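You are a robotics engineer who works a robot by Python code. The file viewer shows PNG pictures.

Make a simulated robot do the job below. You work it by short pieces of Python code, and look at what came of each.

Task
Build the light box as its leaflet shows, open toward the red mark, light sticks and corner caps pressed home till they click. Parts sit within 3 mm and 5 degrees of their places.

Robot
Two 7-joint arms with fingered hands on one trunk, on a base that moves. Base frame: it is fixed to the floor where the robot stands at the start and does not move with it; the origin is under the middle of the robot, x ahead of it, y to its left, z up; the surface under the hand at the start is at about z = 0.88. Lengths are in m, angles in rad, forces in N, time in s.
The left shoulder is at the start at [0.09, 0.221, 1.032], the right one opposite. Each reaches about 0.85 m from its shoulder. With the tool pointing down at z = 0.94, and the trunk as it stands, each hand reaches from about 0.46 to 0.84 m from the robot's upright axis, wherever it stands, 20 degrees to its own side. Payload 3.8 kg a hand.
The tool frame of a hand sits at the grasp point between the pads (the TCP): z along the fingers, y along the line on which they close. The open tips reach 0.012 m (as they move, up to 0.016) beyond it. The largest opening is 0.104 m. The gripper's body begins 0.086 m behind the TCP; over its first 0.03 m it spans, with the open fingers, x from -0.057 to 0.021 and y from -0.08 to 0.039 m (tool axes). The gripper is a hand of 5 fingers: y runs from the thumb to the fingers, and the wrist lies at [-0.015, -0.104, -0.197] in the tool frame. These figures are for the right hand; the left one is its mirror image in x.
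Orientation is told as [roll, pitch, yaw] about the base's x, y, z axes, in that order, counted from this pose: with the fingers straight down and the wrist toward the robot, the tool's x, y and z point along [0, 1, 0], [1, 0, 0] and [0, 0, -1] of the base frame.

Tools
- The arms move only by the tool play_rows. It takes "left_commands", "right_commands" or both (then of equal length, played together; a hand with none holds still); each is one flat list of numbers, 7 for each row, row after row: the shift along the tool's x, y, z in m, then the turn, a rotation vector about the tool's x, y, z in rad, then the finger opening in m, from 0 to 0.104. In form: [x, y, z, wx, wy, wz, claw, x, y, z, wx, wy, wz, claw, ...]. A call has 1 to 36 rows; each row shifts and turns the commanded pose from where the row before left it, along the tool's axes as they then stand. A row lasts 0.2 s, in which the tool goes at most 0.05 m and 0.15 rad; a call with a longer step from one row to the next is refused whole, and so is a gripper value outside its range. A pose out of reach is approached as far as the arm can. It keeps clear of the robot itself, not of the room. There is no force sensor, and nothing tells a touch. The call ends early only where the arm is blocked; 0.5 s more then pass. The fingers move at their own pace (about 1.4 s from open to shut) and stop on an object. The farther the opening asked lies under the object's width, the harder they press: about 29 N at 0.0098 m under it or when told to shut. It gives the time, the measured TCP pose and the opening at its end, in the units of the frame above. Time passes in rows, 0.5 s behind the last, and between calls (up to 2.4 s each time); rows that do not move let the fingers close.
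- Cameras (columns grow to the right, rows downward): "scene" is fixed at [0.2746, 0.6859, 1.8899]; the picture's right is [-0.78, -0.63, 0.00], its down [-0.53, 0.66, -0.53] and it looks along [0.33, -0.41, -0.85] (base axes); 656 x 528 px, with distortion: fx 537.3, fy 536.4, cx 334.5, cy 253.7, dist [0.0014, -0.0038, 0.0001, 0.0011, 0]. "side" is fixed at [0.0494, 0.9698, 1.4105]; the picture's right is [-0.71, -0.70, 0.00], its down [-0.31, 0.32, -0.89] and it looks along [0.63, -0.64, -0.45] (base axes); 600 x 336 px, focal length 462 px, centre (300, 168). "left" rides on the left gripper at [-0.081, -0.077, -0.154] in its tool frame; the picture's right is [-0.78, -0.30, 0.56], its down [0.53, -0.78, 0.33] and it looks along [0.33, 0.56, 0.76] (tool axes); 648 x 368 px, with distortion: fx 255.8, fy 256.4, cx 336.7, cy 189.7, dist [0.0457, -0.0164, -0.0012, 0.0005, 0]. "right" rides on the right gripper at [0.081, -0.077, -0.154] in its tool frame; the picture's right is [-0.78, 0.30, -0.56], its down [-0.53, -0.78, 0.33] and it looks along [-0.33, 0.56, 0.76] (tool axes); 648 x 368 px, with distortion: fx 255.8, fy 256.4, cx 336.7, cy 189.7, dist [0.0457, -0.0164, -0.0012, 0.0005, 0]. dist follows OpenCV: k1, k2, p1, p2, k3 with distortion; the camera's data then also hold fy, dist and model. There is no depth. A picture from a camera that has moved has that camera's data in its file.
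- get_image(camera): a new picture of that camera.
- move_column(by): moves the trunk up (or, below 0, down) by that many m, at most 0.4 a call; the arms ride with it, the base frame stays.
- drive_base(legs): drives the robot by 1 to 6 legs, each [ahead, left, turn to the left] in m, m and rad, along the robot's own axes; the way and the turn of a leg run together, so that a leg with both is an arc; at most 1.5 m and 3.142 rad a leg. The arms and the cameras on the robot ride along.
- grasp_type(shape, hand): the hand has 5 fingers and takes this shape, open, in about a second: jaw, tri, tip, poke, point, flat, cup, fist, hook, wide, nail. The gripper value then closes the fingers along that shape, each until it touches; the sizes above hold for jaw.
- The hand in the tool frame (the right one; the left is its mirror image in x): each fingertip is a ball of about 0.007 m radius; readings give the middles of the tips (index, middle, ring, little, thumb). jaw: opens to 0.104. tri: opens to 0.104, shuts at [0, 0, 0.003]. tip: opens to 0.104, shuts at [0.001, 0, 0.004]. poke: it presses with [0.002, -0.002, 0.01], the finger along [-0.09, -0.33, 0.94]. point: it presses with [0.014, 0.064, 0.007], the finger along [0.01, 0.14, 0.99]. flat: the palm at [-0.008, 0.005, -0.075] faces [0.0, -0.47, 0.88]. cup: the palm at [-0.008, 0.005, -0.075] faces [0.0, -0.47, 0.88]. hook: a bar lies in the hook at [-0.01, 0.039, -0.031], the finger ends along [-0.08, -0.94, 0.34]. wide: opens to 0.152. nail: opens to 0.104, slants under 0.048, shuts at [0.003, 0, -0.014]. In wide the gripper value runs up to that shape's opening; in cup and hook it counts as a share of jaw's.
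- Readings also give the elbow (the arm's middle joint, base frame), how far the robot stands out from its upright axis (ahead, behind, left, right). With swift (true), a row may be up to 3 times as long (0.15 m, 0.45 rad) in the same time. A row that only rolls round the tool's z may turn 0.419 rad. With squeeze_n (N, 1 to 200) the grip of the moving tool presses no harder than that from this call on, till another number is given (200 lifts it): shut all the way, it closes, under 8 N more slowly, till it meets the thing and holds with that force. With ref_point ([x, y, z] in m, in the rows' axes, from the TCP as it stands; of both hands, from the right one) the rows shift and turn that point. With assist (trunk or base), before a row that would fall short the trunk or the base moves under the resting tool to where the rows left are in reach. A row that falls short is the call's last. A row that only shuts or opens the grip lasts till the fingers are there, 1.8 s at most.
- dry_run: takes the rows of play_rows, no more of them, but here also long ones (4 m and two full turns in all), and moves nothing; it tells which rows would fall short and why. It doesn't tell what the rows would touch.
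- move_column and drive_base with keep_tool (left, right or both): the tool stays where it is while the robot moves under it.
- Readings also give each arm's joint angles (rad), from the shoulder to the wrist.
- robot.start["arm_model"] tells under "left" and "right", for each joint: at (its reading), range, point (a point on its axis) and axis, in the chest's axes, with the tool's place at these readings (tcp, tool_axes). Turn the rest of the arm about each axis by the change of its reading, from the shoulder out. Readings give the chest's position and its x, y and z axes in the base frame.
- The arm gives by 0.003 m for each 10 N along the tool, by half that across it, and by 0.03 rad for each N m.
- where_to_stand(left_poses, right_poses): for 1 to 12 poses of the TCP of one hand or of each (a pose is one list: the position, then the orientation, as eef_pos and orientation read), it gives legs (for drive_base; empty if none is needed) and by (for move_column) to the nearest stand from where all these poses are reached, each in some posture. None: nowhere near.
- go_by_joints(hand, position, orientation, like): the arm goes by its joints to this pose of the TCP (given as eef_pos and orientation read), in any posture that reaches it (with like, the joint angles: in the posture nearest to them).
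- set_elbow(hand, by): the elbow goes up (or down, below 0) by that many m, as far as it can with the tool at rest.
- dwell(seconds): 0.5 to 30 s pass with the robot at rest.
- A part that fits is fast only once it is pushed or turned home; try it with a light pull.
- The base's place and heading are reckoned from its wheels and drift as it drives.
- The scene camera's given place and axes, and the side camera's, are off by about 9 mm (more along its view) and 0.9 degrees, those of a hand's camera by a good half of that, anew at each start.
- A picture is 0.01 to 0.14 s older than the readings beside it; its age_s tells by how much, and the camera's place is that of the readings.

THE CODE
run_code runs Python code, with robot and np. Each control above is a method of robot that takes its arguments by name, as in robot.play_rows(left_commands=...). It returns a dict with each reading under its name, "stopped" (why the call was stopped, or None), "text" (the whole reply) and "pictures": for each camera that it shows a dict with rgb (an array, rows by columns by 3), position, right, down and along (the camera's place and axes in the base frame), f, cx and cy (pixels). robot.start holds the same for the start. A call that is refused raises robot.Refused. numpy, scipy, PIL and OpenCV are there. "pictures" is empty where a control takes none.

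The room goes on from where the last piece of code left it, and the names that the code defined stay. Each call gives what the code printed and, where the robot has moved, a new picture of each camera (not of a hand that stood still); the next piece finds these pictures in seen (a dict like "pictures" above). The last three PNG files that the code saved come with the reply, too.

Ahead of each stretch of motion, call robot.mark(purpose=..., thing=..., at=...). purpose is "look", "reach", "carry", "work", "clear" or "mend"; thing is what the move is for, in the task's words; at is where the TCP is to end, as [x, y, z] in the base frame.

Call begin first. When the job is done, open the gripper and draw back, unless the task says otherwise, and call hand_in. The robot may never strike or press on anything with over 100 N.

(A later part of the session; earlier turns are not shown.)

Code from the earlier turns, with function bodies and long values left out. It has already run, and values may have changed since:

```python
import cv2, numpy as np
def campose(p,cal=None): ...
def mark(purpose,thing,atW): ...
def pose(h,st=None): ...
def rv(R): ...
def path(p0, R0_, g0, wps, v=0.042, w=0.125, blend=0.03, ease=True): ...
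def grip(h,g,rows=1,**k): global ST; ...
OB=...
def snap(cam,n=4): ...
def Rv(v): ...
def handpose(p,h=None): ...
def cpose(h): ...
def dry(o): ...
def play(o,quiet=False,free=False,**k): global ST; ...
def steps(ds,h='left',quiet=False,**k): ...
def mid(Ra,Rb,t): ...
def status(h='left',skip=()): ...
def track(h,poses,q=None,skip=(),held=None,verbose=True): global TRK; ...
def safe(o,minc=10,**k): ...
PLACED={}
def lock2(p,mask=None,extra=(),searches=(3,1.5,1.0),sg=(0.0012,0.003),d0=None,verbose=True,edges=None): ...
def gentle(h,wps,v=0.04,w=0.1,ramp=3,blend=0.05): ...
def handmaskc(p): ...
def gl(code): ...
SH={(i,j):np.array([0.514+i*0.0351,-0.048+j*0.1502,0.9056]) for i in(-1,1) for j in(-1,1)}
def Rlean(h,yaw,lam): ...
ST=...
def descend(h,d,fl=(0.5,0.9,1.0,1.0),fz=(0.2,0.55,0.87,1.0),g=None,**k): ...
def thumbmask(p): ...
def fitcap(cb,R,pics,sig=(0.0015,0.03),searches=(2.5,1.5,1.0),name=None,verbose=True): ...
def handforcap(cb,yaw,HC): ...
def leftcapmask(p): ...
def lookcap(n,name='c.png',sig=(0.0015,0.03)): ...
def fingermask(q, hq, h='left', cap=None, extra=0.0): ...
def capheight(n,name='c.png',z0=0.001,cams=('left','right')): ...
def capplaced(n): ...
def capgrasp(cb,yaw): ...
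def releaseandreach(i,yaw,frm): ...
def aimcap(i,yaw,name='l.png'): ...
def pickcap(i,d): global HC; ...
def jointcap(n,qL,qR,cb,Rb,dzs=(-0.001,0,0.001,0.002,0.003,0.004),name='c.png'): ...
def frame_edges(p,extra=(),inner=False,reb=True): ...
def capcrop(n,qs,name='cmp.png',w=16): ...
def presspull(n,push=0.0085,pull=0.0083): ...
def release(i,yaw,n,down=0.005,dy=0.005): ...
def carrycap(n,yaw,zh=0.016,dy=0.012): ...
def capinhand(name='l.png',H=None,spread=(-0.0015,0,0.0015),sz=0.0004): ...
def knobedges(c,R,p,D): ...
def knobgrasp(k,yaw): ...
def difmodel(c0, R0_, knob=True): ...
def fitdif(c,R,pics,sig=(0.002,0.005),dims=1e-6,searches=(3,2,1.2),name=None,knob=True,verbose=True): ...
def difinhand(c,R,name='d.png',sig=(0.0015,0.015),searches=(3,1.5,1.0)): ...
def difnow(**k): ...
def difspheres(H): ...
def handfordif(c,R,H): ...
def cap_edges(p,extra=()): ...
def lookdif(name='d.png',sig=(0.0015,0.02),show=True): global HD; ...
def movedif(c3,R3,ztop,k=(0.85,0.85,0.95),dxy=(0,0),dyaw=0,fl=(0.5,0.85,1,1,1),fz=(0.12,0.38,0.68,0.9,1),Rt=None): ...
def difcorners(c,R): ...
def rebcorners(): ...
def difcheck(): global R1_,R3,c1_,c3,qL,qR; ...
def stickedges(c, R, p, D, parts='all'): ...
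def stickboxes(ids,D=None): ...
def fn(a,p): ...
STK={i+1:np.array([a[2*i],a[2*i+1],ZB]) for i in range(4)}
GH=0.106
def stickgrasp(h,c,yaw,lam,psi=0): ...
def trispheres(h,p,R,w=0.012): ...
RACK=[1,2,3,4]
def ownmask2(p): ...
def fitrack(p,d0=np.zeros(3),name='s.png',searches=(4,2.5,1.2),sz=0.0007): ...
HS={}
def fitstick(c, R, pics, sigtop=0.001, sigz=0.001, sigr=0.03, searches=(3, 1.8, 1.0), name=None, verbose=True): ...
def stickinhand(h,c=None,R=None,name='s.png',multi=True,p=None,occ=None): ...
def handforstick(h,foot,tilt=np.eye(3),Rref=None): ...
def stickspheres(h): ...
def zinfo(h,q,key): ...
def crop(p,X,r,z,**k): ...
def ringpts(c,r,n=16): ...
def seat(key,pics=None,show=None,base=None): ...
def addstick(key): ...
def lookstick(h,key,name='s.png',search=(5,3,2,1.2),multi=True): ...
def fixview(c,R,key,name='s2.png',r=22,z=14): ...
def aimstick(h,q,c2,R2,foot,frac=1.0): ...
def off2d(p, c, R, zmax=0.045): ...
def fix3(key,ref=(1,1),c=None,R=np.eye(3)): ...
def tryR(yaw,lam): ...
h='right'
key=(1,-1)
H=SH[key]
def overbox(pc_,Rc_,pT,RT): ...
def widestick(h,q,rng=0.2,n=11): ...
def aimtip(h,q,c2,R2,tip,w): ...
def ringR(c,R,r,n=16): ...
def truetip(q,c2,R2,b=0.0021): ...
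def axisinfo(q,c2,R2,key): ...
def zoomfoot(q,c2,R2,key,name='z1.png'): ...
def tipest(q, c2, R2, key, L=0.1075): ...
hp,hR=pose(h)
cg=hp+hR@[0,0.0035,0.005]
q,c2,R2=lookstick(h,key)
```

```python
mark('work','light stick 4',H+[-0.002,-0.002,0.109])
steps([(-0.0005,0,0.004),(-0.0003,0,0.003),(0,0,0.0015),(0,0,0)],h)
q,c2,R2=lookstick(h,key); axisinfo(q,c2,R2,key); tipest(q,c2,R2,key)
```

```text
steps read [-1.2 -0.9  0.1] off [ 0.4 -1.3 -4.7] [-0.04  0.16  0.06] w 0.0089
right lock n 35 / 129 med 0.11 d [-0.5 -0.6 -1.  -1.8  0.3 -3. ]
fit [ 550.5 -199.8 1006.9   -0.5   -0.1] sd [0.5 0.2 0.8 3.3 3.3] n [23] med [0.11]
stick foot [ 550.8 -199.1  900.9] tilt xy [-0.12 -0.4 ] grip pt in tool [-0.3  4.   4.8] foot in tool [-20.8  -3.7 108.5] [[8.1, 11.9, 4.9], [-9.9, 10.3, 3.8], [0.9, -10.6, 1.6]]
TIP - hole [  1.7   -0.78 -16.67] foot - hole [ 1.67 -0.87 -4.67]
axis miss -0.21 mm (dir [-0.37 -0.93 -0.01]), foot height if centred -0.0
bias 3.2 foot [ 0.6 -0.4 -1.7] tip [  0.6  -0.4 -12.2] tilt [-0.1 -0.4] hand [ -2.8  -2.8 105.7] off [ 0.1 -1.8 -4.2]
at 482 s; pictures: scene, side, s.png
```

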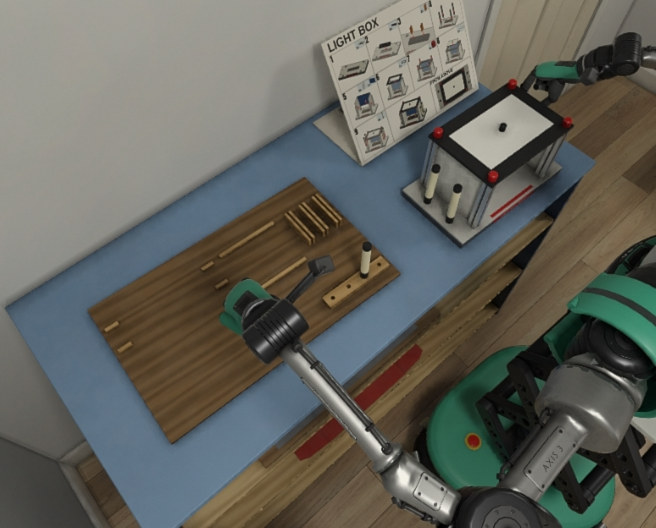

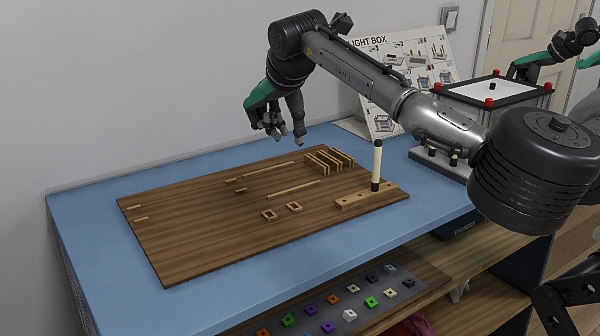

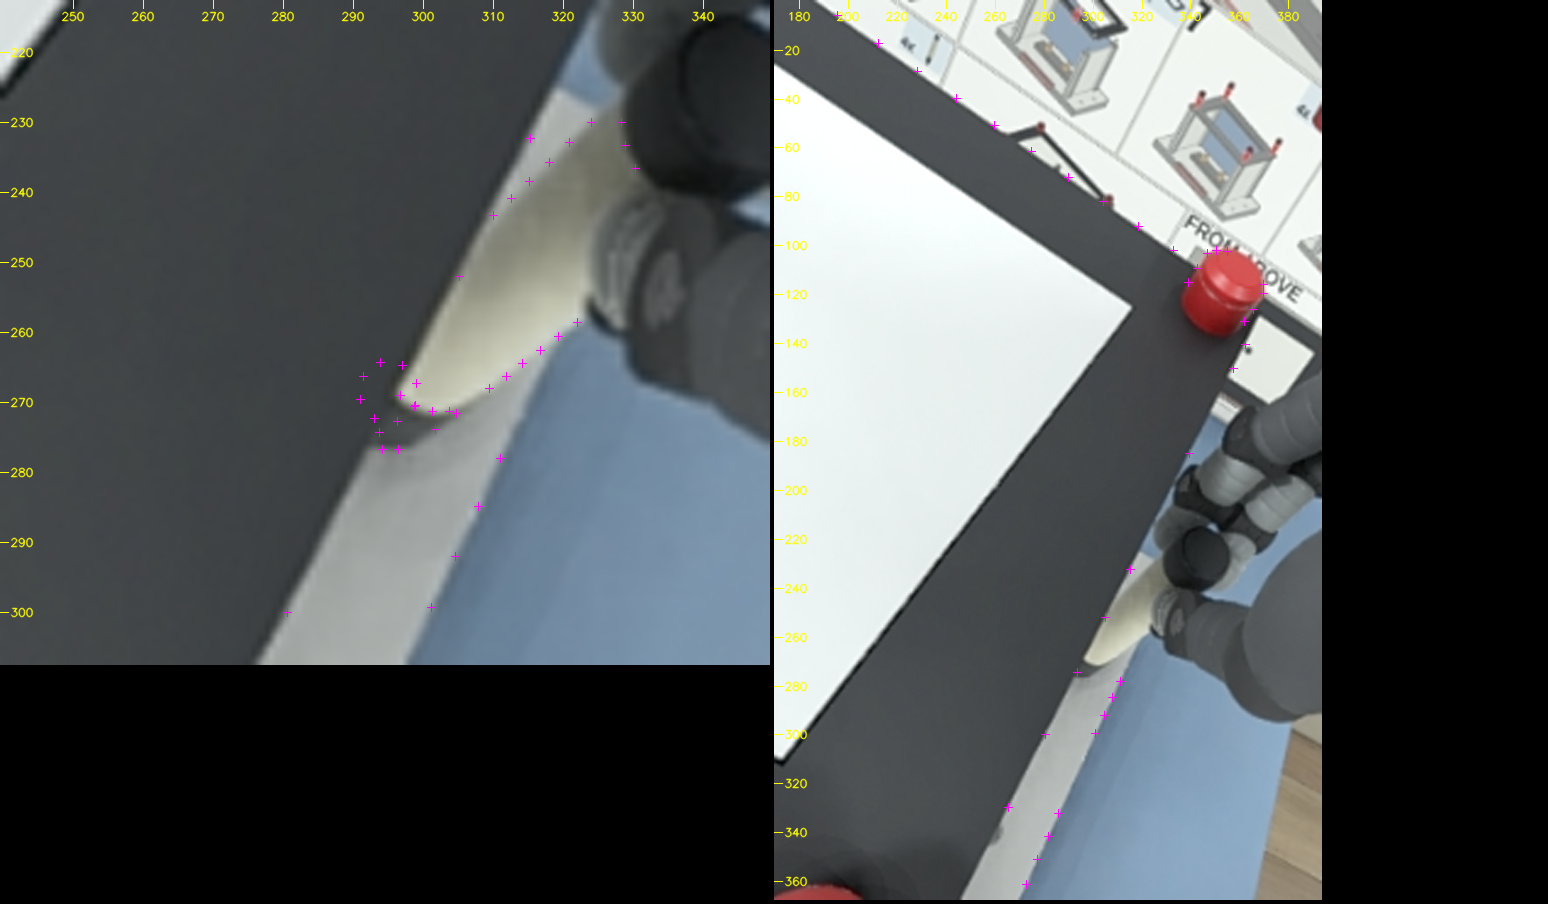

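```python
addstick((1,-1))
pc_,Rc_=cpose(h); p0_=pc_+[0,0,-0.0038]; LAM=14
pgR,RgR=stickgrasp(h,STK[3]+[0,-0.0003,0],6,LAM); pgR=pgR+RgR@[0,0.0007,0]
WR=[(p0_+[0,-0.008,0.036],Rc_,0.032),(p0_+[-0.005,-0.03,0.09],Rc_,0.032),(np.array([0.535,-0.19,1.15]),Rc_,0.032),(np.array([0.497,0.15,1.15]),RgR,0.032),(pgR+[0,-0.02,0.06],RgR,0.032),(pgR+[0,0,0.032],RgR,0.032)]
dr=path(p0_+[0,-0.001,0.004],Rc_,0.032,WR,blend=0.035)
track(h,[(p0_,Rc_,0.032)],skip=('S1-1',)); track(h,dr[:2],skip=('S1-1',)); c1_=TRK['clear']; track(h,dr[2:]); print(np.round([a[0] for a in dr],3).tolist())
if min(c1_,TRK['clear'])>=7:
    mark('clear','light stick 4',p0_+[0,-0.008,0.036])
    play({h:[(p0_,Rc_,0.02),(p0_,Rc_,0.032),(p0_+[0,-0.001,0.004],Rc_,0.032)]},quiet=True); print(ST['right_grip_width'])
    mark('reach','light stick 3',pgR)
    if dry({h:dr}): play({h:dr},free=True)
    p=snap(h,6); p['mask']=ownmask2(p); dK=fitrack(p); print(dK*1000)
```

```text
right n 1 bad [] margin 0.44 end q [ 1.29  1.39 -1.2   2.07  1.24 -0.91  0.71] elbow [ 0.16 -0.45  1.18] zmin 1.18 clear [(7, 'fr1', 8, 0)]
right n 2 bad [] margin 0.45 end q [ 1.39  1.42 -1.12  2.04  1.4  -1.03  0.62] elbow [ 0.15 -0.45  1.19] zmin 1.19 clear [(11, 'fr1', 9, 0), (23, 'fr1', 10, 1)]
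right n 17 bad [] margin 0.15 end q [ 1.65 -0.25 -1.48  1.29  0.88 -1.37  1.56] elbow [ 0.35 -0.06  1.2 ] zmin 1.20 clear [(14, 'st3', 15, 16), (29, 'st3', 15, 15), (39, 'capFR', 10, 0)]
[[0.546, -0.205, 1.035], [0.544, -0.217, 1.072], [0.54, -0.218, 1.107], [0.536, -0.198, 1.135], [0.532, -0.165, 1.149], [0.528, -0.126, 1.15], [0.523, -0.086, 1.15], [0.519, -0.047, 1.15], [0.515, -0.007, 1.15], [0.51, 0.032, 1.15], [0.506, 0.072, 1.15], [0.501, 0.111, 1.15], [0.498, 0.15, 1.146], [0.497, 0.187, 1.133], [0.496, 0.223, 1.116], [0.496, 0.259, 1.099], [0.495, 0.294, 1.082], [0.495, 0.326, 1.059], [0.495, 0.338, 1.043]]
0.0328
dry 19 rows: every row is in reach
right miss mm [ 1.7 -0.8  2.6] deg [-0.02  0.13 -0.04] w 32.8 q [ 1.75 -0.25 -1.57  1.29  1.   -1.3   1.61] t 488.0
fit [-0.3  0.1 -0.1] sd [0.2 0.1 0.5] n [57] med [0.14]
[-0.2509  0.0508 -0.1185]
at 488 s; pictures: scene, right, side, s.png
```

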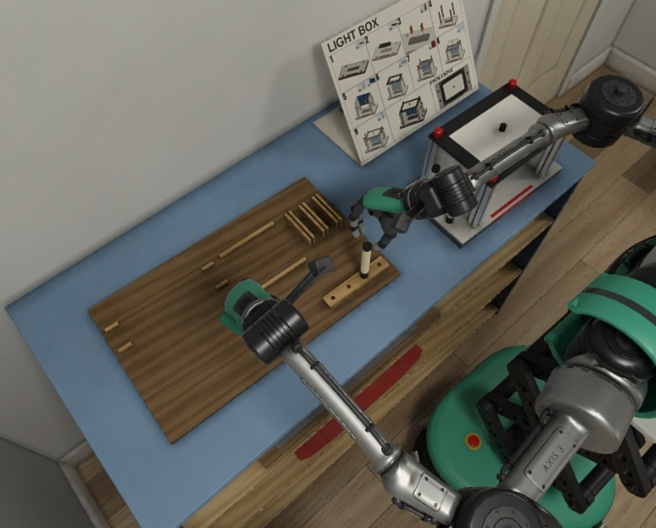

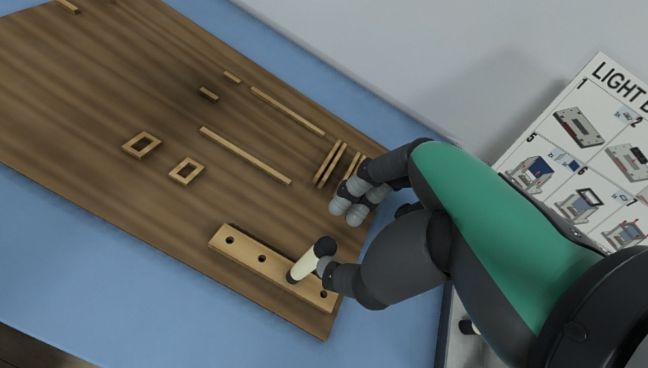

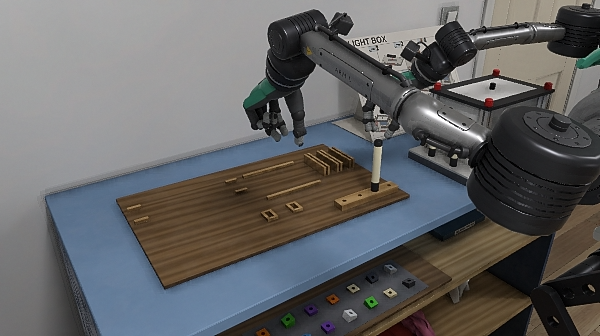

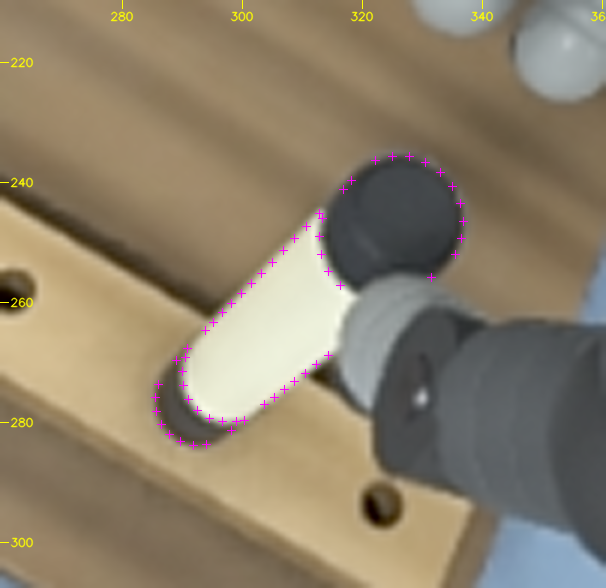

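```python
pg,Rg=stickgrasp(h,STK[3]+dK,6,LAM); pg=pg+Rg@[0,0.0007,0]; hp,hR=handpose(p); d=pg-hp; print(np.round(d*1000,1)); status(h)
pc_,Rc_=cpose(h); track(h,[(pc_+d*t,Rc_,0.032) for t in(0.5,1)],skip=('st3',))
if TRK['clear']>=12 and not TRK['bad']:
    mark('reach','light stick 3',pg)
    descend(h,d)
    p=snap(h,6); p['mask']=ownmask2(p); dK=fitrack(p,dK); hp,hR=handpose(p); status(h,('st3',))
    print('axis pt in tool',np.round((STK[3]+dK+[0,0,GH]-hp)@hR*1000,1), ST['right_fingertips'])
```

```text
[ -1.   -0.1 -34.6]
elbow [ 0.353 -0.063  1.225] q [ 1.75 -0.25 -1.57  1.29  1.   -1.3   1.61] clear [(16, 'st3', 30), (99, 'fr0', 37), (109, 'capNR', 37), (112, 'pNR', 37)]
right n 2 bad [] margin 0.15 end q [ 1.7  -0.25 -1.63  1.3   0.95 -1.25  1.65] elbow [ 0.35 -0.06  1.21] zmin 1.21 clear [(86, 'fr0', 37, 1), (93, 'fr0', 37, 0)]
right miss mm [ 0.9 -1.2  0.5] deg [ 0.12 -0.06  0.08] w 32.8 q [ 1.69 -0.24 -1.62  1.3   0.94 -1.26  1.65] t 489.1
fit [ 1.   0.6 -0.2] sd [0.2 0.1 0.5] n [55] med [0.14]
elbow [ 0.356 -0.062  1.208] q [ 1.69 -0.24 -1.62  1.3   0.94 -1.26  1.65] clear [(82, 'fr0', 37), (95, 'capNR', 37), (97, 'capNL', 34), (97, 'dif', 37)]
axis pt in tool [0.8 1.  2.1] [[0.009, 0.0222, 0.0041], [-0.0088, 0.0226, 0.0038], [-0.0255, -0.0075, -0.0556], [-0.0376, -0.0084, -0.0629], [0.0006, -0.0239, 0.0028]]
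at 489 s; pictures: scene, right, side, s.png
```

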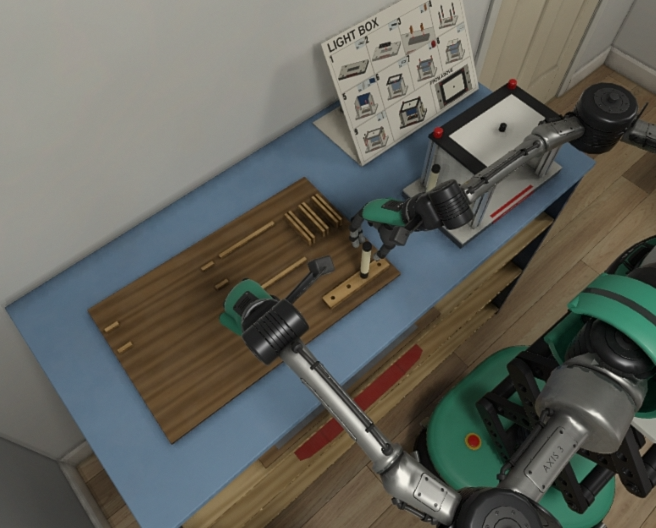

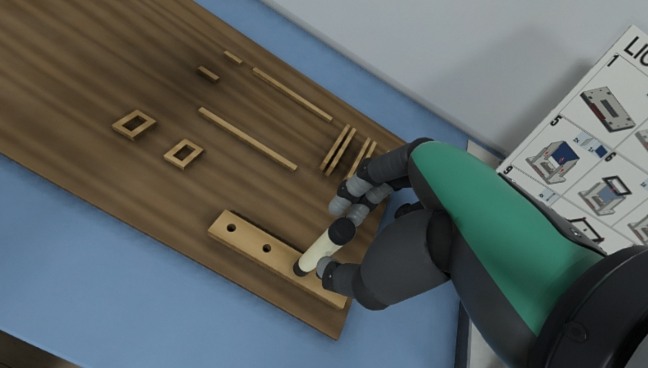

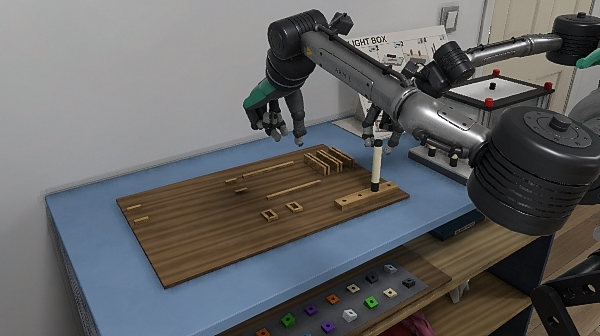

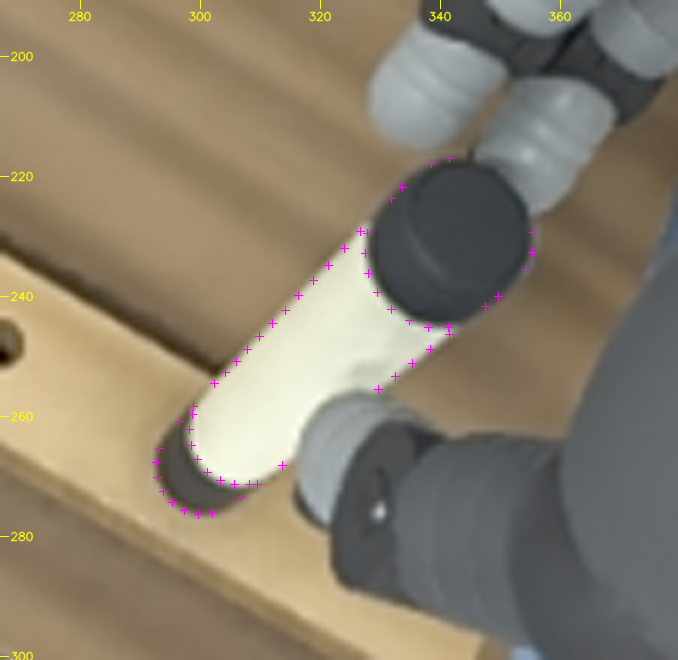

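```python
grip(h,0,squeeze_n=10)
c2,R2,p=stickinhand(h,STK[3]+dK,np.eye(3))
hp,hR=handpose(p); L3=(hp-c2)@R2[:,2]; print('L fit',L3, 'stick 4 had',np.linalg.norm([32,2.2,106.1]))
key=(-1,-1); H=SH[key]; pc_,Rc_=cpose(h)
RACK.remove(3); ob3=OB.pop('st3')
pT,RT=handforstick(h,H+[0,-0.012,0.017]); print(pT,np.degrees(rv(RT@Rc_.T)))
wps=[(pc_+[0,0,0.05],Rc_,0),(np.array([pc_[0],0.26,1.17]),Rc_,0),(np.array([0.49,0.13,1.25]),Rc_,0),(np.array([pT[0],-0.23,1.25]),RT,0),(np.array([pT[0],-0.23,1.10]),RT,0),(pT,RT,0)]
o=gentle(h,wps,v=0.04,blend=0.04,ramp=4); print(len(o[h]),np.round([a[0] for a in o[h]],4).tolist()[:4])
track(h,o[h][2:-3],held=stickspheres(h)); track(h,o[h][-3:],held=stickspheres(h),skip=('plate',)); dry(o)
track(h,[(H+[-0.002,-0.002,0.102],Rlean(h,6,l_),0.032) for l_ in(14,)]);track(h,[(H+[-0.002,-0.002,0.102],Rlean(h,6,l_),0.032) for l_ in(12,)])
```

```text
grip 0.0082 [[0.0105, 0.0065, 0.0052], [-0.0083, 0.0087, 0.0025], [-0.0258, -0.0069, -0.0565], [-0.0372, -0.0082, -0.0648], [0.0001, -0.0163, 0.0029]] None
fit [ 494.8  338.  1007.4    0.6   -1.3] sd [0.4 0.2 0.9 2.7 2.5] n [39] med [0.35]
stick foot [494.9 337.9 901.4] tilt xy [-0.05  0.03] grip pt in tool [0.7 1.1 2.7] foot in tool [-25.   -1.5 105.5] [[10.5, 6.5, 5.2], [-8.3, 8.7, 2.5], [0.1, -16.3, 2.9]]
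L fit 0.10840323852674626 stick 4 had 110.8424557649279
[ 0.4779 -0.2117  1.031 ] [ 0.1152  0.0118 -0.    ]
27 [[0.4941, 0.3372, 1.0175], [0.4941, 0.3372, 1.0335], [0.4941, 0.3312, 1.0555], [0.4941, 0.3193, 1.0838]]
right n 22 bad [] margin 0.18 end q [ 1.43  1.63 -1.16  2.21  1.55 -1.02  0.61] elbow [ 0.09 -0.46  1.21] zmin 1.21 clear [(32, 'fr1', 10, 21), (36, 'fr1', 7, 21, 'held'), (41, 'fr1', 4, 20, 'held')]
right n 3 bad [] margin 0.26 end q [ 1.75  1.62 -1.62  2.25  1.41 -0.93  0.67] elbow [ 0.09 -0.46  1.2 ] zmin 1.20 clear [(21, 'fr1', 9, 2), (22, 'fr1', 9, 1), (24, 'fr1', 10, 0)]
dry 27 rows: every row is in reach
right n 1 bad [] margin 0.24 end q [ 1.76  1.6  -1.7   2.27  1.32 -0.87  0.74] elbow [ 0.1  -0.46  1.2 ] zmin 1.20 clear [(10, 'fr1', 8, 0)]
right n 1 bad [] margin 0.23 end q [ 1.77  1.58 -1.7   2.28  1.28 -0.91  0.76] elbow [ 0.1  -0.45  1.2 ] zmin 1.20 clear [(9, 'fr1', 8, 0)]
at 491 s; pictures: scene, right, side, s.png
```

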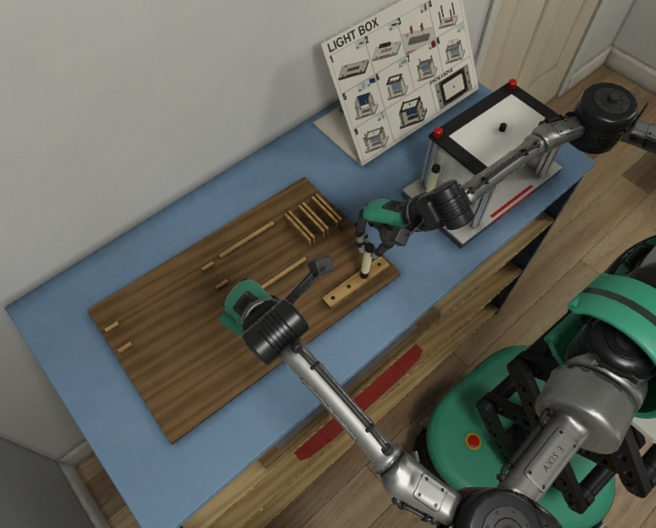

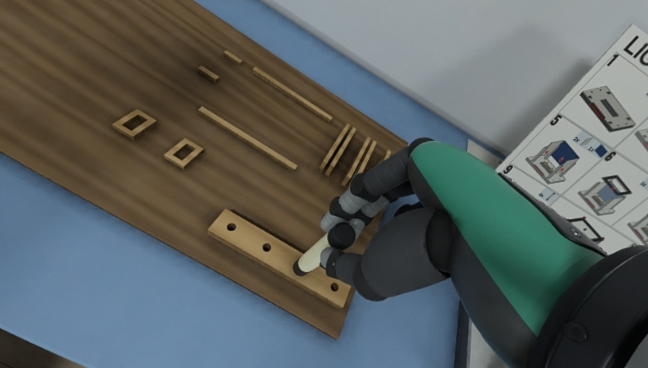

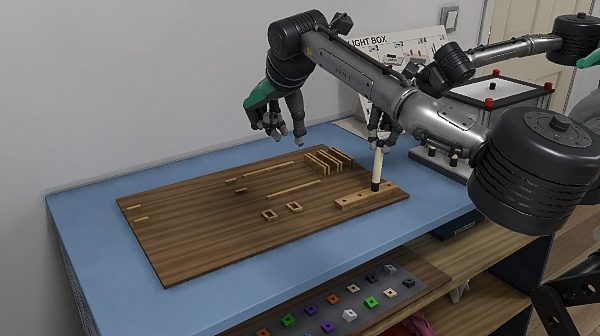

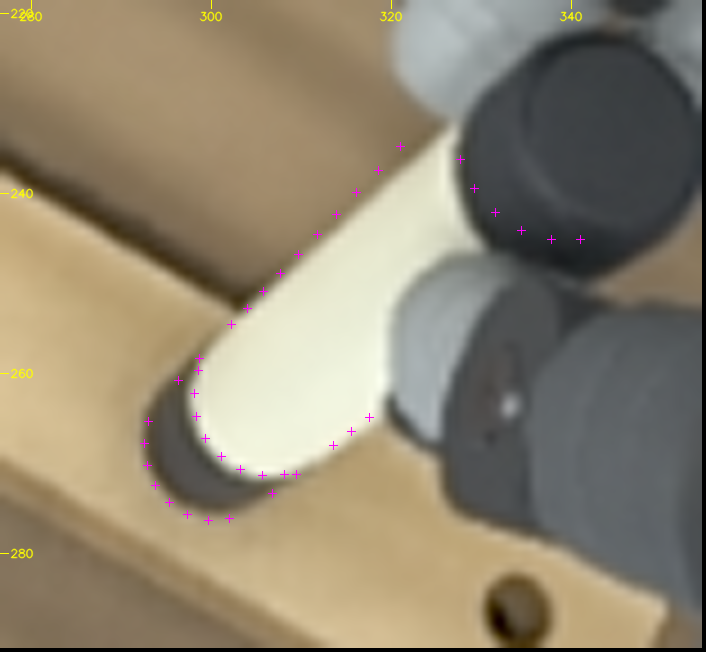

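```python
g0=hp+hR@[0.0005,-0.002,0.0027]; f0=c2.copy(); z=(g0-f0)/np.linalg.norm(g0-f0); Rn=Rv(np.cross([0,0,1],z))
c2,R2=fitstick(g0-z*GH,Rn,[p],sigtop=0.002,name='s.png'); HS[h]=((c2-hp)@hR,hR.T@R2)
print(np.round(HS[h][0]*1000,1),np.degrees(R2[:2,2]),np.round((c2+R2@[0,0,GH]-hp)@hR*1000,1),(hp-c2)@R2[:,2])
```

```text
fit [ 491.5  336.5 1007.    13.6   -8. ] sd [0.4 0.2 0.8 1.8 2.6] n [42] med [0.12]
[-24.6  -0.7 105.8] [-2.1797 -1.0367] [-0.4 -2.2  2.6] 0.1086293565808332
at 491 s; pictures: s.png
```

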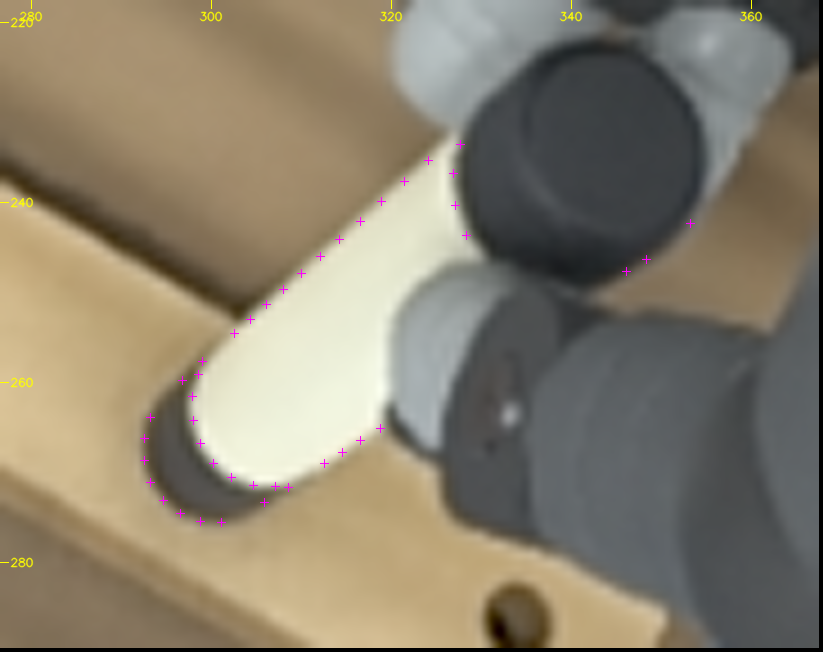

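```python
L3=0.1053; RT=Rc_; pT=H+[0.001,-0.012,0.017+L3]
wps=[(pc_+[0.002,0,0.05],Rc_,0),(np.array([pc_[0],0.26,1.17]),Rc_,0),(np.array([0.49,0.13,1.25]),Rc_,0),(np.array([pT[0],-0.23,1.25]),RT,0),(np.array([pT[0],-0.23,1.10]),RT,0),(pT,RT,0)]
o=gentle(h,wps,v=0.04,blend=0.035,ramp=4); print(np.round([a[0] for a in o[h]],4).tolist()[:4])
track(h,o[h][2:-3],held=stickspheres(h)); c1_=TRK['clear']; track(h,o[h][-3:],held=stickspheres(h),skip=('plate',))
if min(c1_,TRK['clear'])>=12 and dry(o):
    mark('carry','light stick 3',H+[0,0,L3]); play(o,free=True)
    p=snap(h,6); hp,hR=handpose(p); c=hp+hR@HS[h][0]; R=hR@HS[h][1]
    q=lock2(p,handmaskc(p),[(c+R@[0,0,0.06],R,np.array([0.03,0.045,0.124]))],searches=(5,3,2,1.2),sg=(0.0012,0.0025)); q['mask']=ownmask2(q); q['occ']=[b for k,b in PLACED.items() if isinstance(k,str) and (k.startswith('fr') or k.startswith('cap'))]
    widestick(h,q); q,c2,R2=lookstick(h,key); axisinfo(q,c2,R2,key); tipest(q,c2,R2,key,L3)
```

```text
[[0.4944, 0.3372, 1.0172], [0.4951, 0.3372, 1.0325], [0.4955, 0.3325, 1.0541], [0.4957, 0.3212, 1.0813]]
right n 23 bad [] margin 0.17 end q [ 1.43  1.62 -1.17  2.21  1.53 -1.01  0.62] elbow [ 0.09 -0.46  1.21] zmin 1.21 clear [(30, 'fr1', 10, 22), (37, 'fr1', 7, 22, 'held'), (42, 'fr1', 5, 21, 'held')]
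right n 3 bad [] margin 0.27 end q [ 1.75  1.61 -1.63  2.25  1.4  -0.92  0.68] elbow [ 0.1  -0.46  1.2 ] zmin 1.20 clear [(20, 'fr1', 9, 2), (21, 'fr1', 9, 1), (23, 'fr1', 10, 0)]
dry 28 rows: every row is in reach
right miss mm [-1.4 -0.3 -0.5] deg [-0.05 -0.08  0.08] w 7.5 q [ 1.34  1.62 -1.2   2.25  1.42 -0.91  0.68] t 497.0
right lock n 131 / 217 med 0.14 d [-1.1 -1.7 -1.6  1.6 -2.8 -1. ]
27.2 [ 473.3 -199.1  918.9] [ 2.  -6.8]
27.1 [ 473.3 -199.1  918.9] [ 2.  -6.8]
26.8 [ 473.2 -199.2  919. ] [ 2.  -6.8]
26.7 [ 473.3 -199.1  919. ] [ 2.  -6.8]
26.5 [ 479.3 -203.   919.5] [-1.2 -4.7]
right lock n 133 / 220 med 0.13 d [-1.1 -1.7 -1.6  1.5 -2.9 -0.9]
fit [ 477.7 -212.  1022.9    0.3    1.5] sd [0.4 0.2 0.8 2.  2.8] n [41] med [0.17]
stick foot [ 473.6 -199.2  917.7] tilt xy [ 2.2  -6.93] grip pt in tool [-2.  -0.3  3.7] foot in tool [-14.8  -5.9 108.8] [[9.6, 7.4, 4.3], [-8.6, 8.8, 4.4], [0.7, -14.7, 1.4]]
TIP - hole [-5.77  0.49  0.21] foot - hole [-5.3  -0.96 12.11]
axis miss -2.48 mm (dir [-0.51 -0.86 -0.08]), foot height if centred -0.8
bias 5.0 foot [-6.8 -0.6 16.9] tip [-7.2  0.7  6.5] tilt [ 2.2 -6.9] hand [ -1.2 -12.8 121.4] off [-1.9 -0.7 -0.8]
at 497 s; pictures: scene, right, side, s.png
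```

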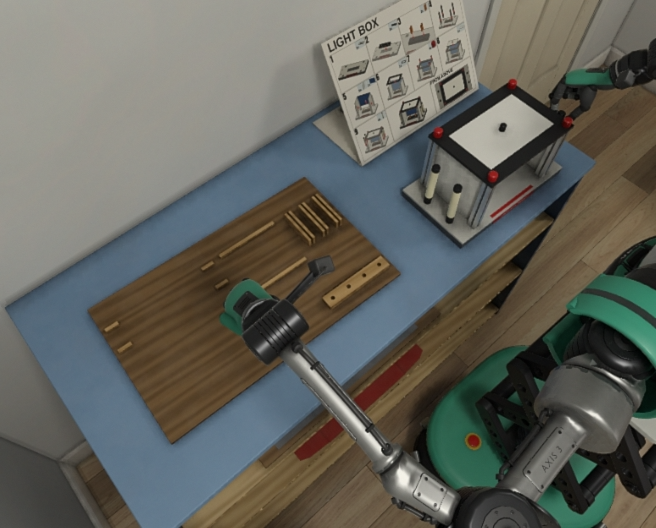

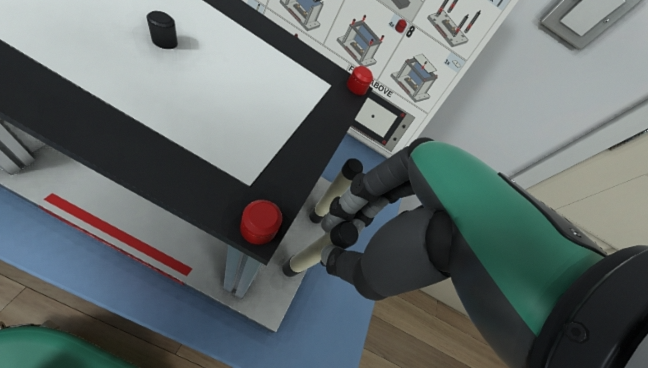

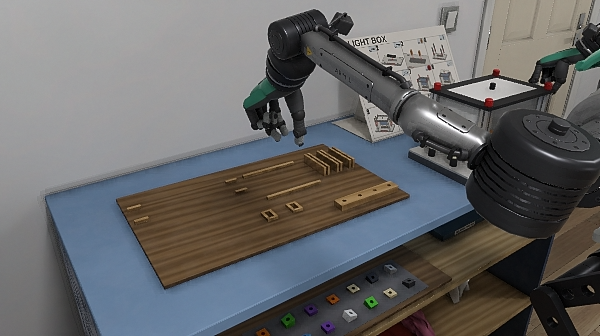

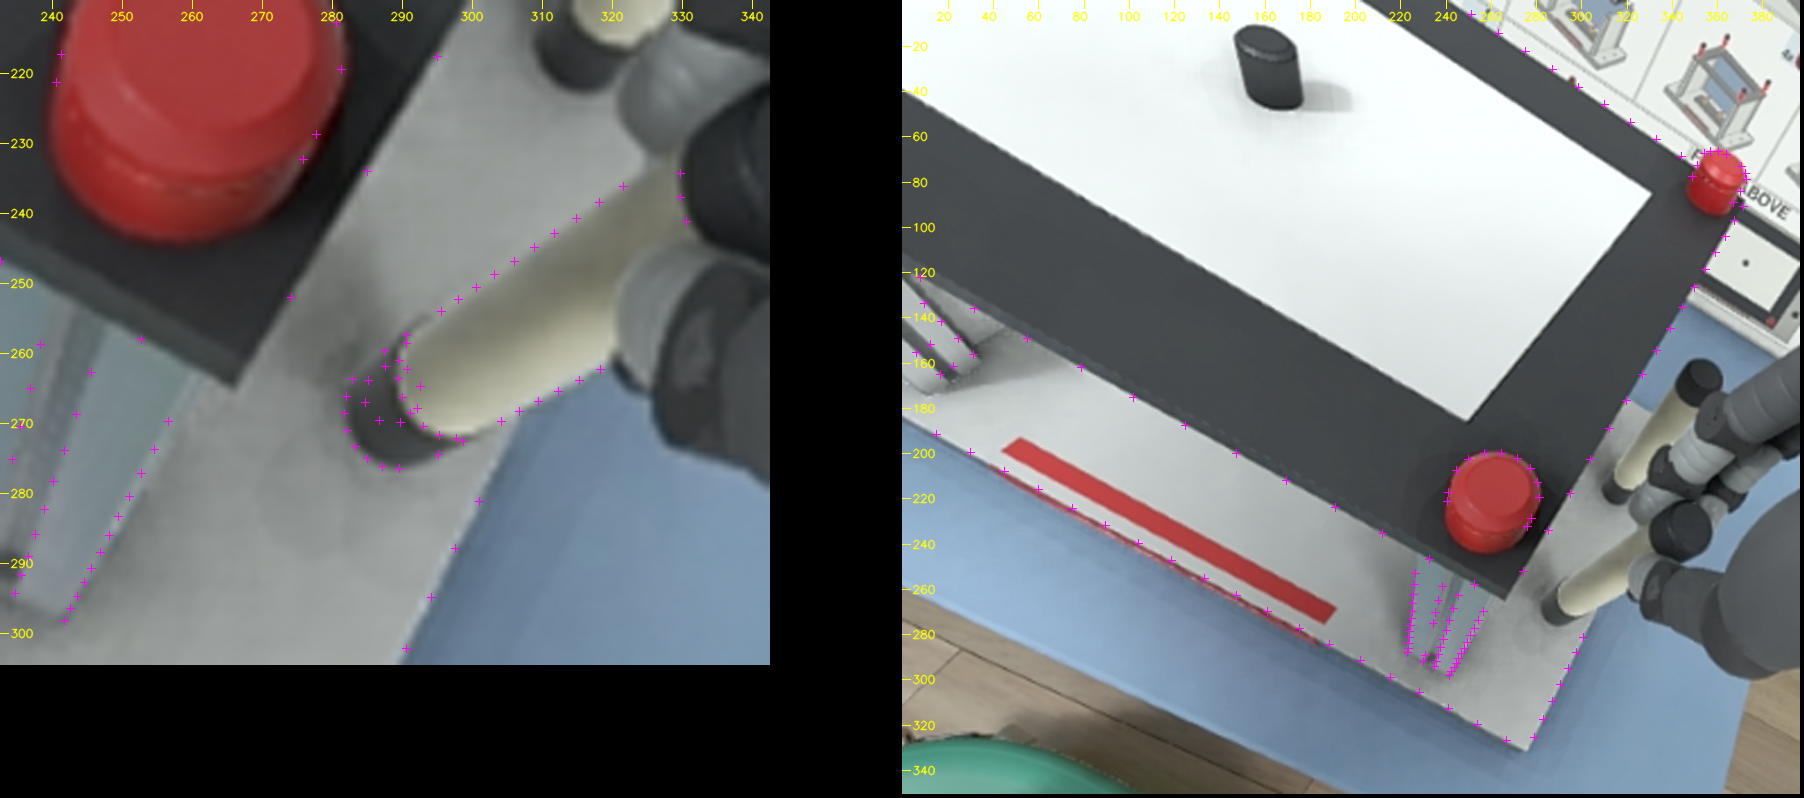

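```python
def aimtip2(q,c2,R2,key,L,tip,w):
    t0=tipest(q,c2,R2,key,L)+SH[key]; hp,hR=handpose(q); pc,Rc=cpose(h); dR=Rv(w)
    return pc+(SH[key]+tip+dR@(hp-t0)-hp),dR@Rc
w=np.cross(R2[:,2],[0,0,1]); w[0]*=0.36; w[1]*=0.8
pT,RT=aimtip2(q,c2,R2,key,L3,np.array([-0.0008,0.0003,0.002]),w); pc_,Rc_=cpose(h); print((pT-pc_)*1000,np.round(RT[:,2],3),np.degrees((Rv(w)@R2)[:2,2]))
o={h:[(pc_+(pT-pc_)*[a,a,b],mid(Rc_,RT,a),0) for a,b in zip((0.25,0.65,0.92,1),(0.1,0.4,0.75,1))]}
if safe(o,5):
    mark('carry','light stick 3',pT); play(o)
    q,c2,R2=lookstick(h,key); axisinfo(q,c2,R2,key); tipest(q,c2,R2,key,L3); zoomfoot(q,c2,R2,key)
```

```text
bias 5.0 foot [-6.8 -0.6 16.9] tip [-7.2  0.7  6.5] tilt [ 2.2 -6.9] hand [ -1.2 -12.8 121.4] off [-1.9 -0.7 -0.8]
[ 2.8403  4.6115 -3.8903] [ 0.03   0.199 -0.98 ] [ 0.4495 -4.448 ]
right n 4 bad [] margin 0.23 end q [ 1.33  1.6  -1.21  2.28  1.32 -0.92  0.74] elbow [ 0.1  -0.46  1.2 ] zmin 1.20 clear [(14, 'fr1', 8, 3), (15, 'fr1', 8, 2), (17, 'fr1', 9, 1)]
dry 4 rows: every row is in reach
right miss mm [-1.  -0.1 -1.1] deg [ 0.46 -0.17 -0.02] w 7.5 q [ 1.33  1.61 -1.21  2.28  1.32 -0.91  0.73] t 498.1
right lock n 123 / 222 med 0.15 d [-1.8 -1.5 -0.3 -0.3 -1.6 -0.6]
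fit [ 481.  -208.4 1017.1   -0.1    1.2] sd [0.4 0.2 0.7 2.1 2.9] n [43] med [0.19]
stick foot [ 480.2 -199.4  911.5] tilt xy [ 0.44 -4.85] grip pt in tool [-2.6  0.2  4.7] foot in tool [-15.   -5.7 109.8] [[9.6, 7.4, 4.3], [-8.6, 8.8, 4.4], [0.7, -14.7, 1.4]]
TIP - hole [ 1.16 -0.17 -6.05] foot - hole [ 1.25 -1.19  5.9 ]
axis miss 0.02 mm (dir [-0.51 -0.86 -0.07]), foot height if centred 9.3
bias 6.2 foot [-0.7 -0.5 11.7] tip [-0.8  0.4  1.2] tilt [ 0.4 -4.8] hand [  1.4  -8.6 116.7] off [-2.1 -1.2 -1.6]
at 498 s; pictures: scene, right, side, s.png, z1.png
```

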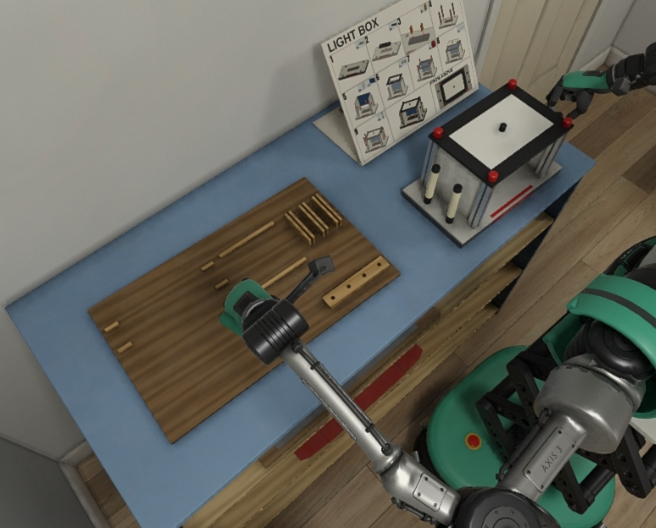

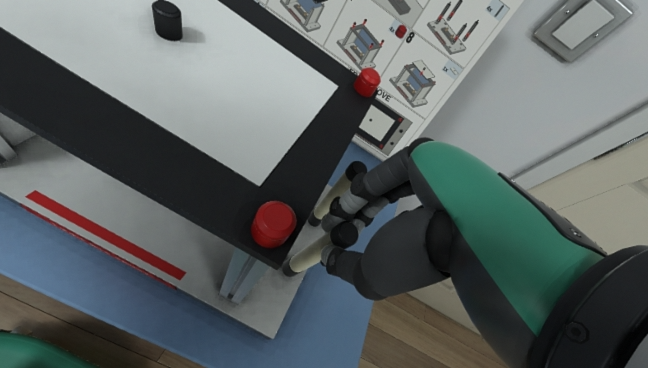

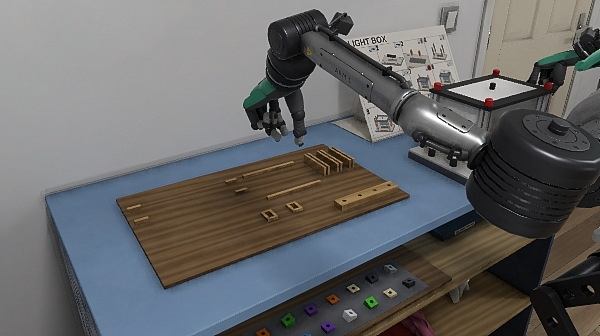

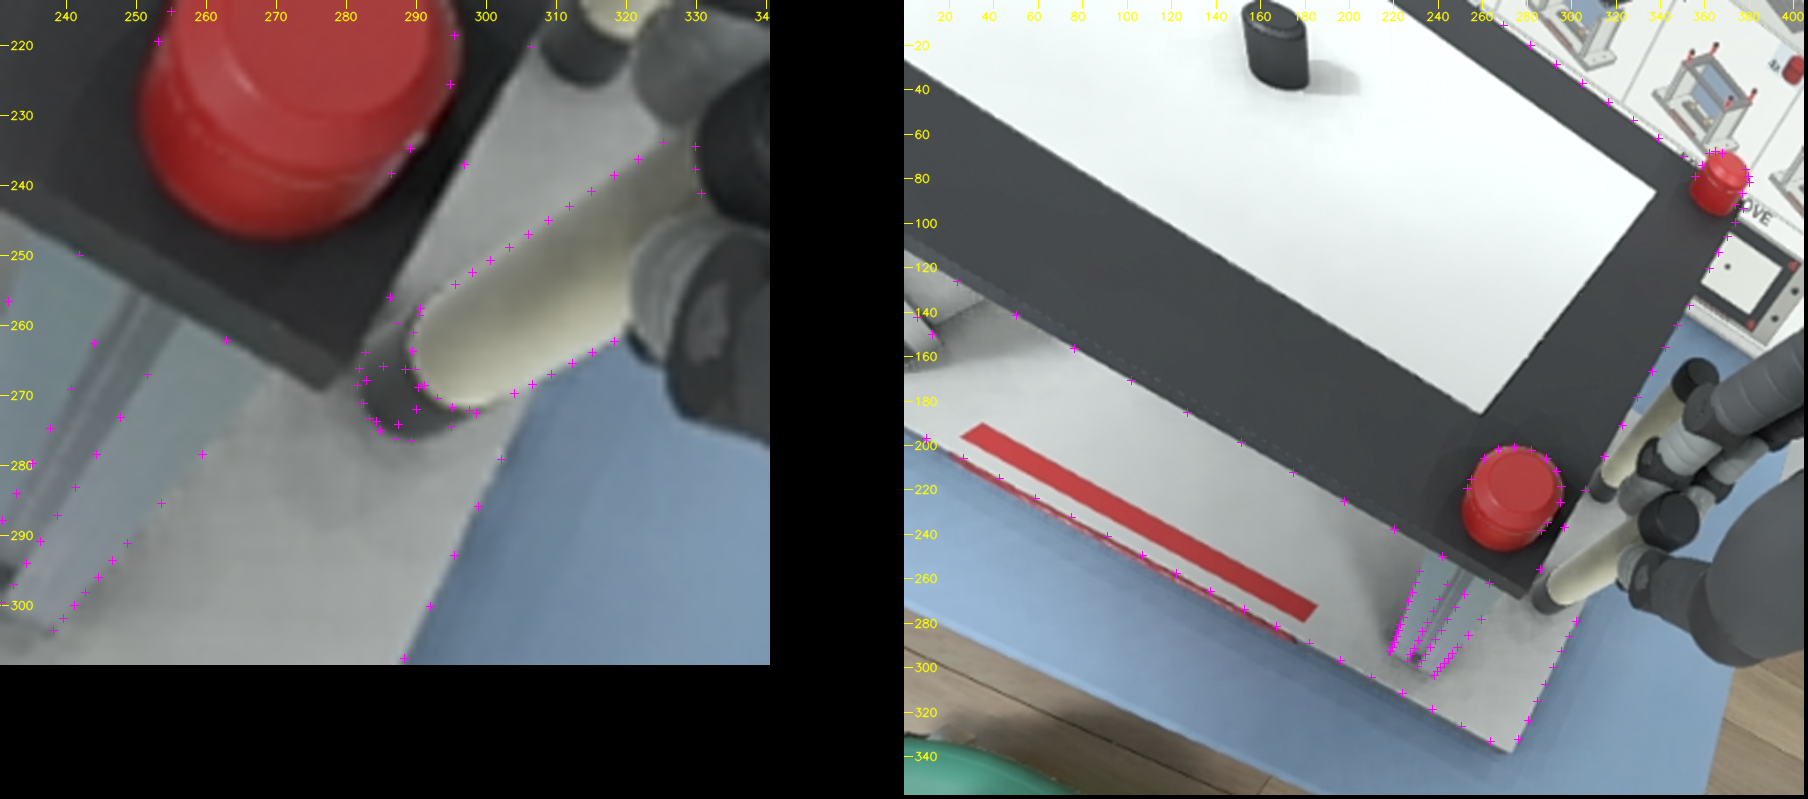

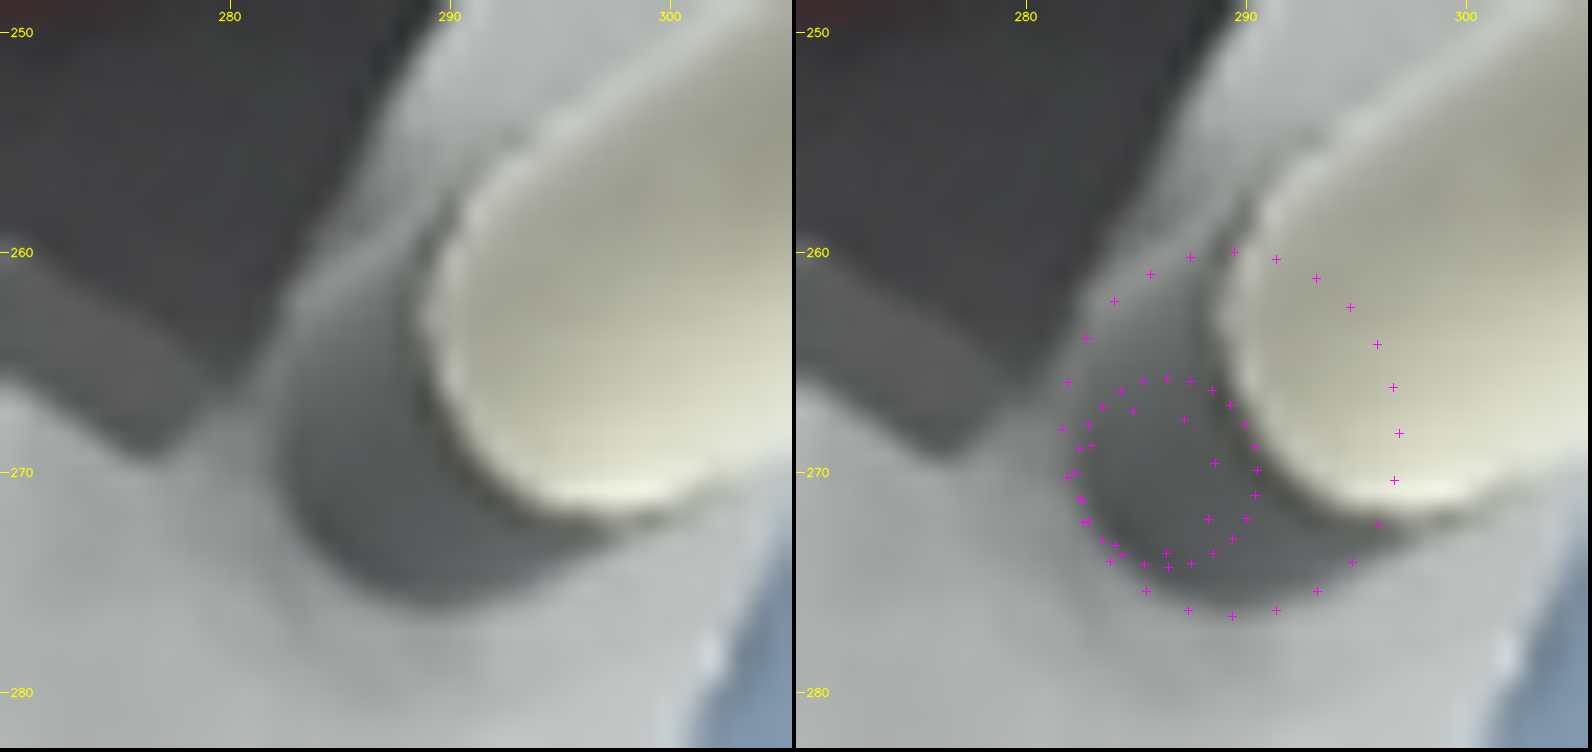

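```python
mark('work','light stick 3',H+[0.002,-0.008,0.112])
steps([(0.0005,-0.0002,-0.001),(0.0001,0,-0.0023),(0,0.0002,-0.0022)],h)
q,c2,R2=lookstick(h,key); axisinfo(q,c2,R2,key); tipest(q,c2,R2,key,L3); zoomfoot(q,c2,R2,key)
```

```text
steps read [ 1.1  0.7 -4.3] off [-0.6  0.6  0.1] [ 0.46 -0.17 -0.02] w 0.0076
right lock n 120 / 223 med 0.12 d [-1.  -0.7 -1.2  0.3 -2.2 -0.9]
fit [ 482.2 -207.8 1012.3   -0.9    1.9] sd [0.4 0.2 0.7 2.1 2.8] n [40] med [0.23]
stick foot [ 480.5 -199.4  906.7] tilt xy [ 0.87 -4.55] grip pt in tool [-2.7  0.4  5.1] foot in tool [-15.6  -6.3 110.1] [[9.8, 7.0, 4.1], [-8.9, 8.2, 4.4], [0.4, -14.9, 1.4]]
TIP - hole [  1.46  -0.26 -10.9 ] foot - hole [ 1.65 -1.21  1.06]
axis miss -0.17 mm (dir [-0.5  -0.87 -0.06]), foot height if centred 5.9
bias 6.5 foot [-0.5 -0.4  7.2] tip [-0.6  0.4 -3.3] tilt [ 0.9 -4.5] hand [  2.3  -8.1 112.2] off [-1.8 -0.6 -0.6]
at 499 s; pictures: scene, right, side, s.png, z1.png
```

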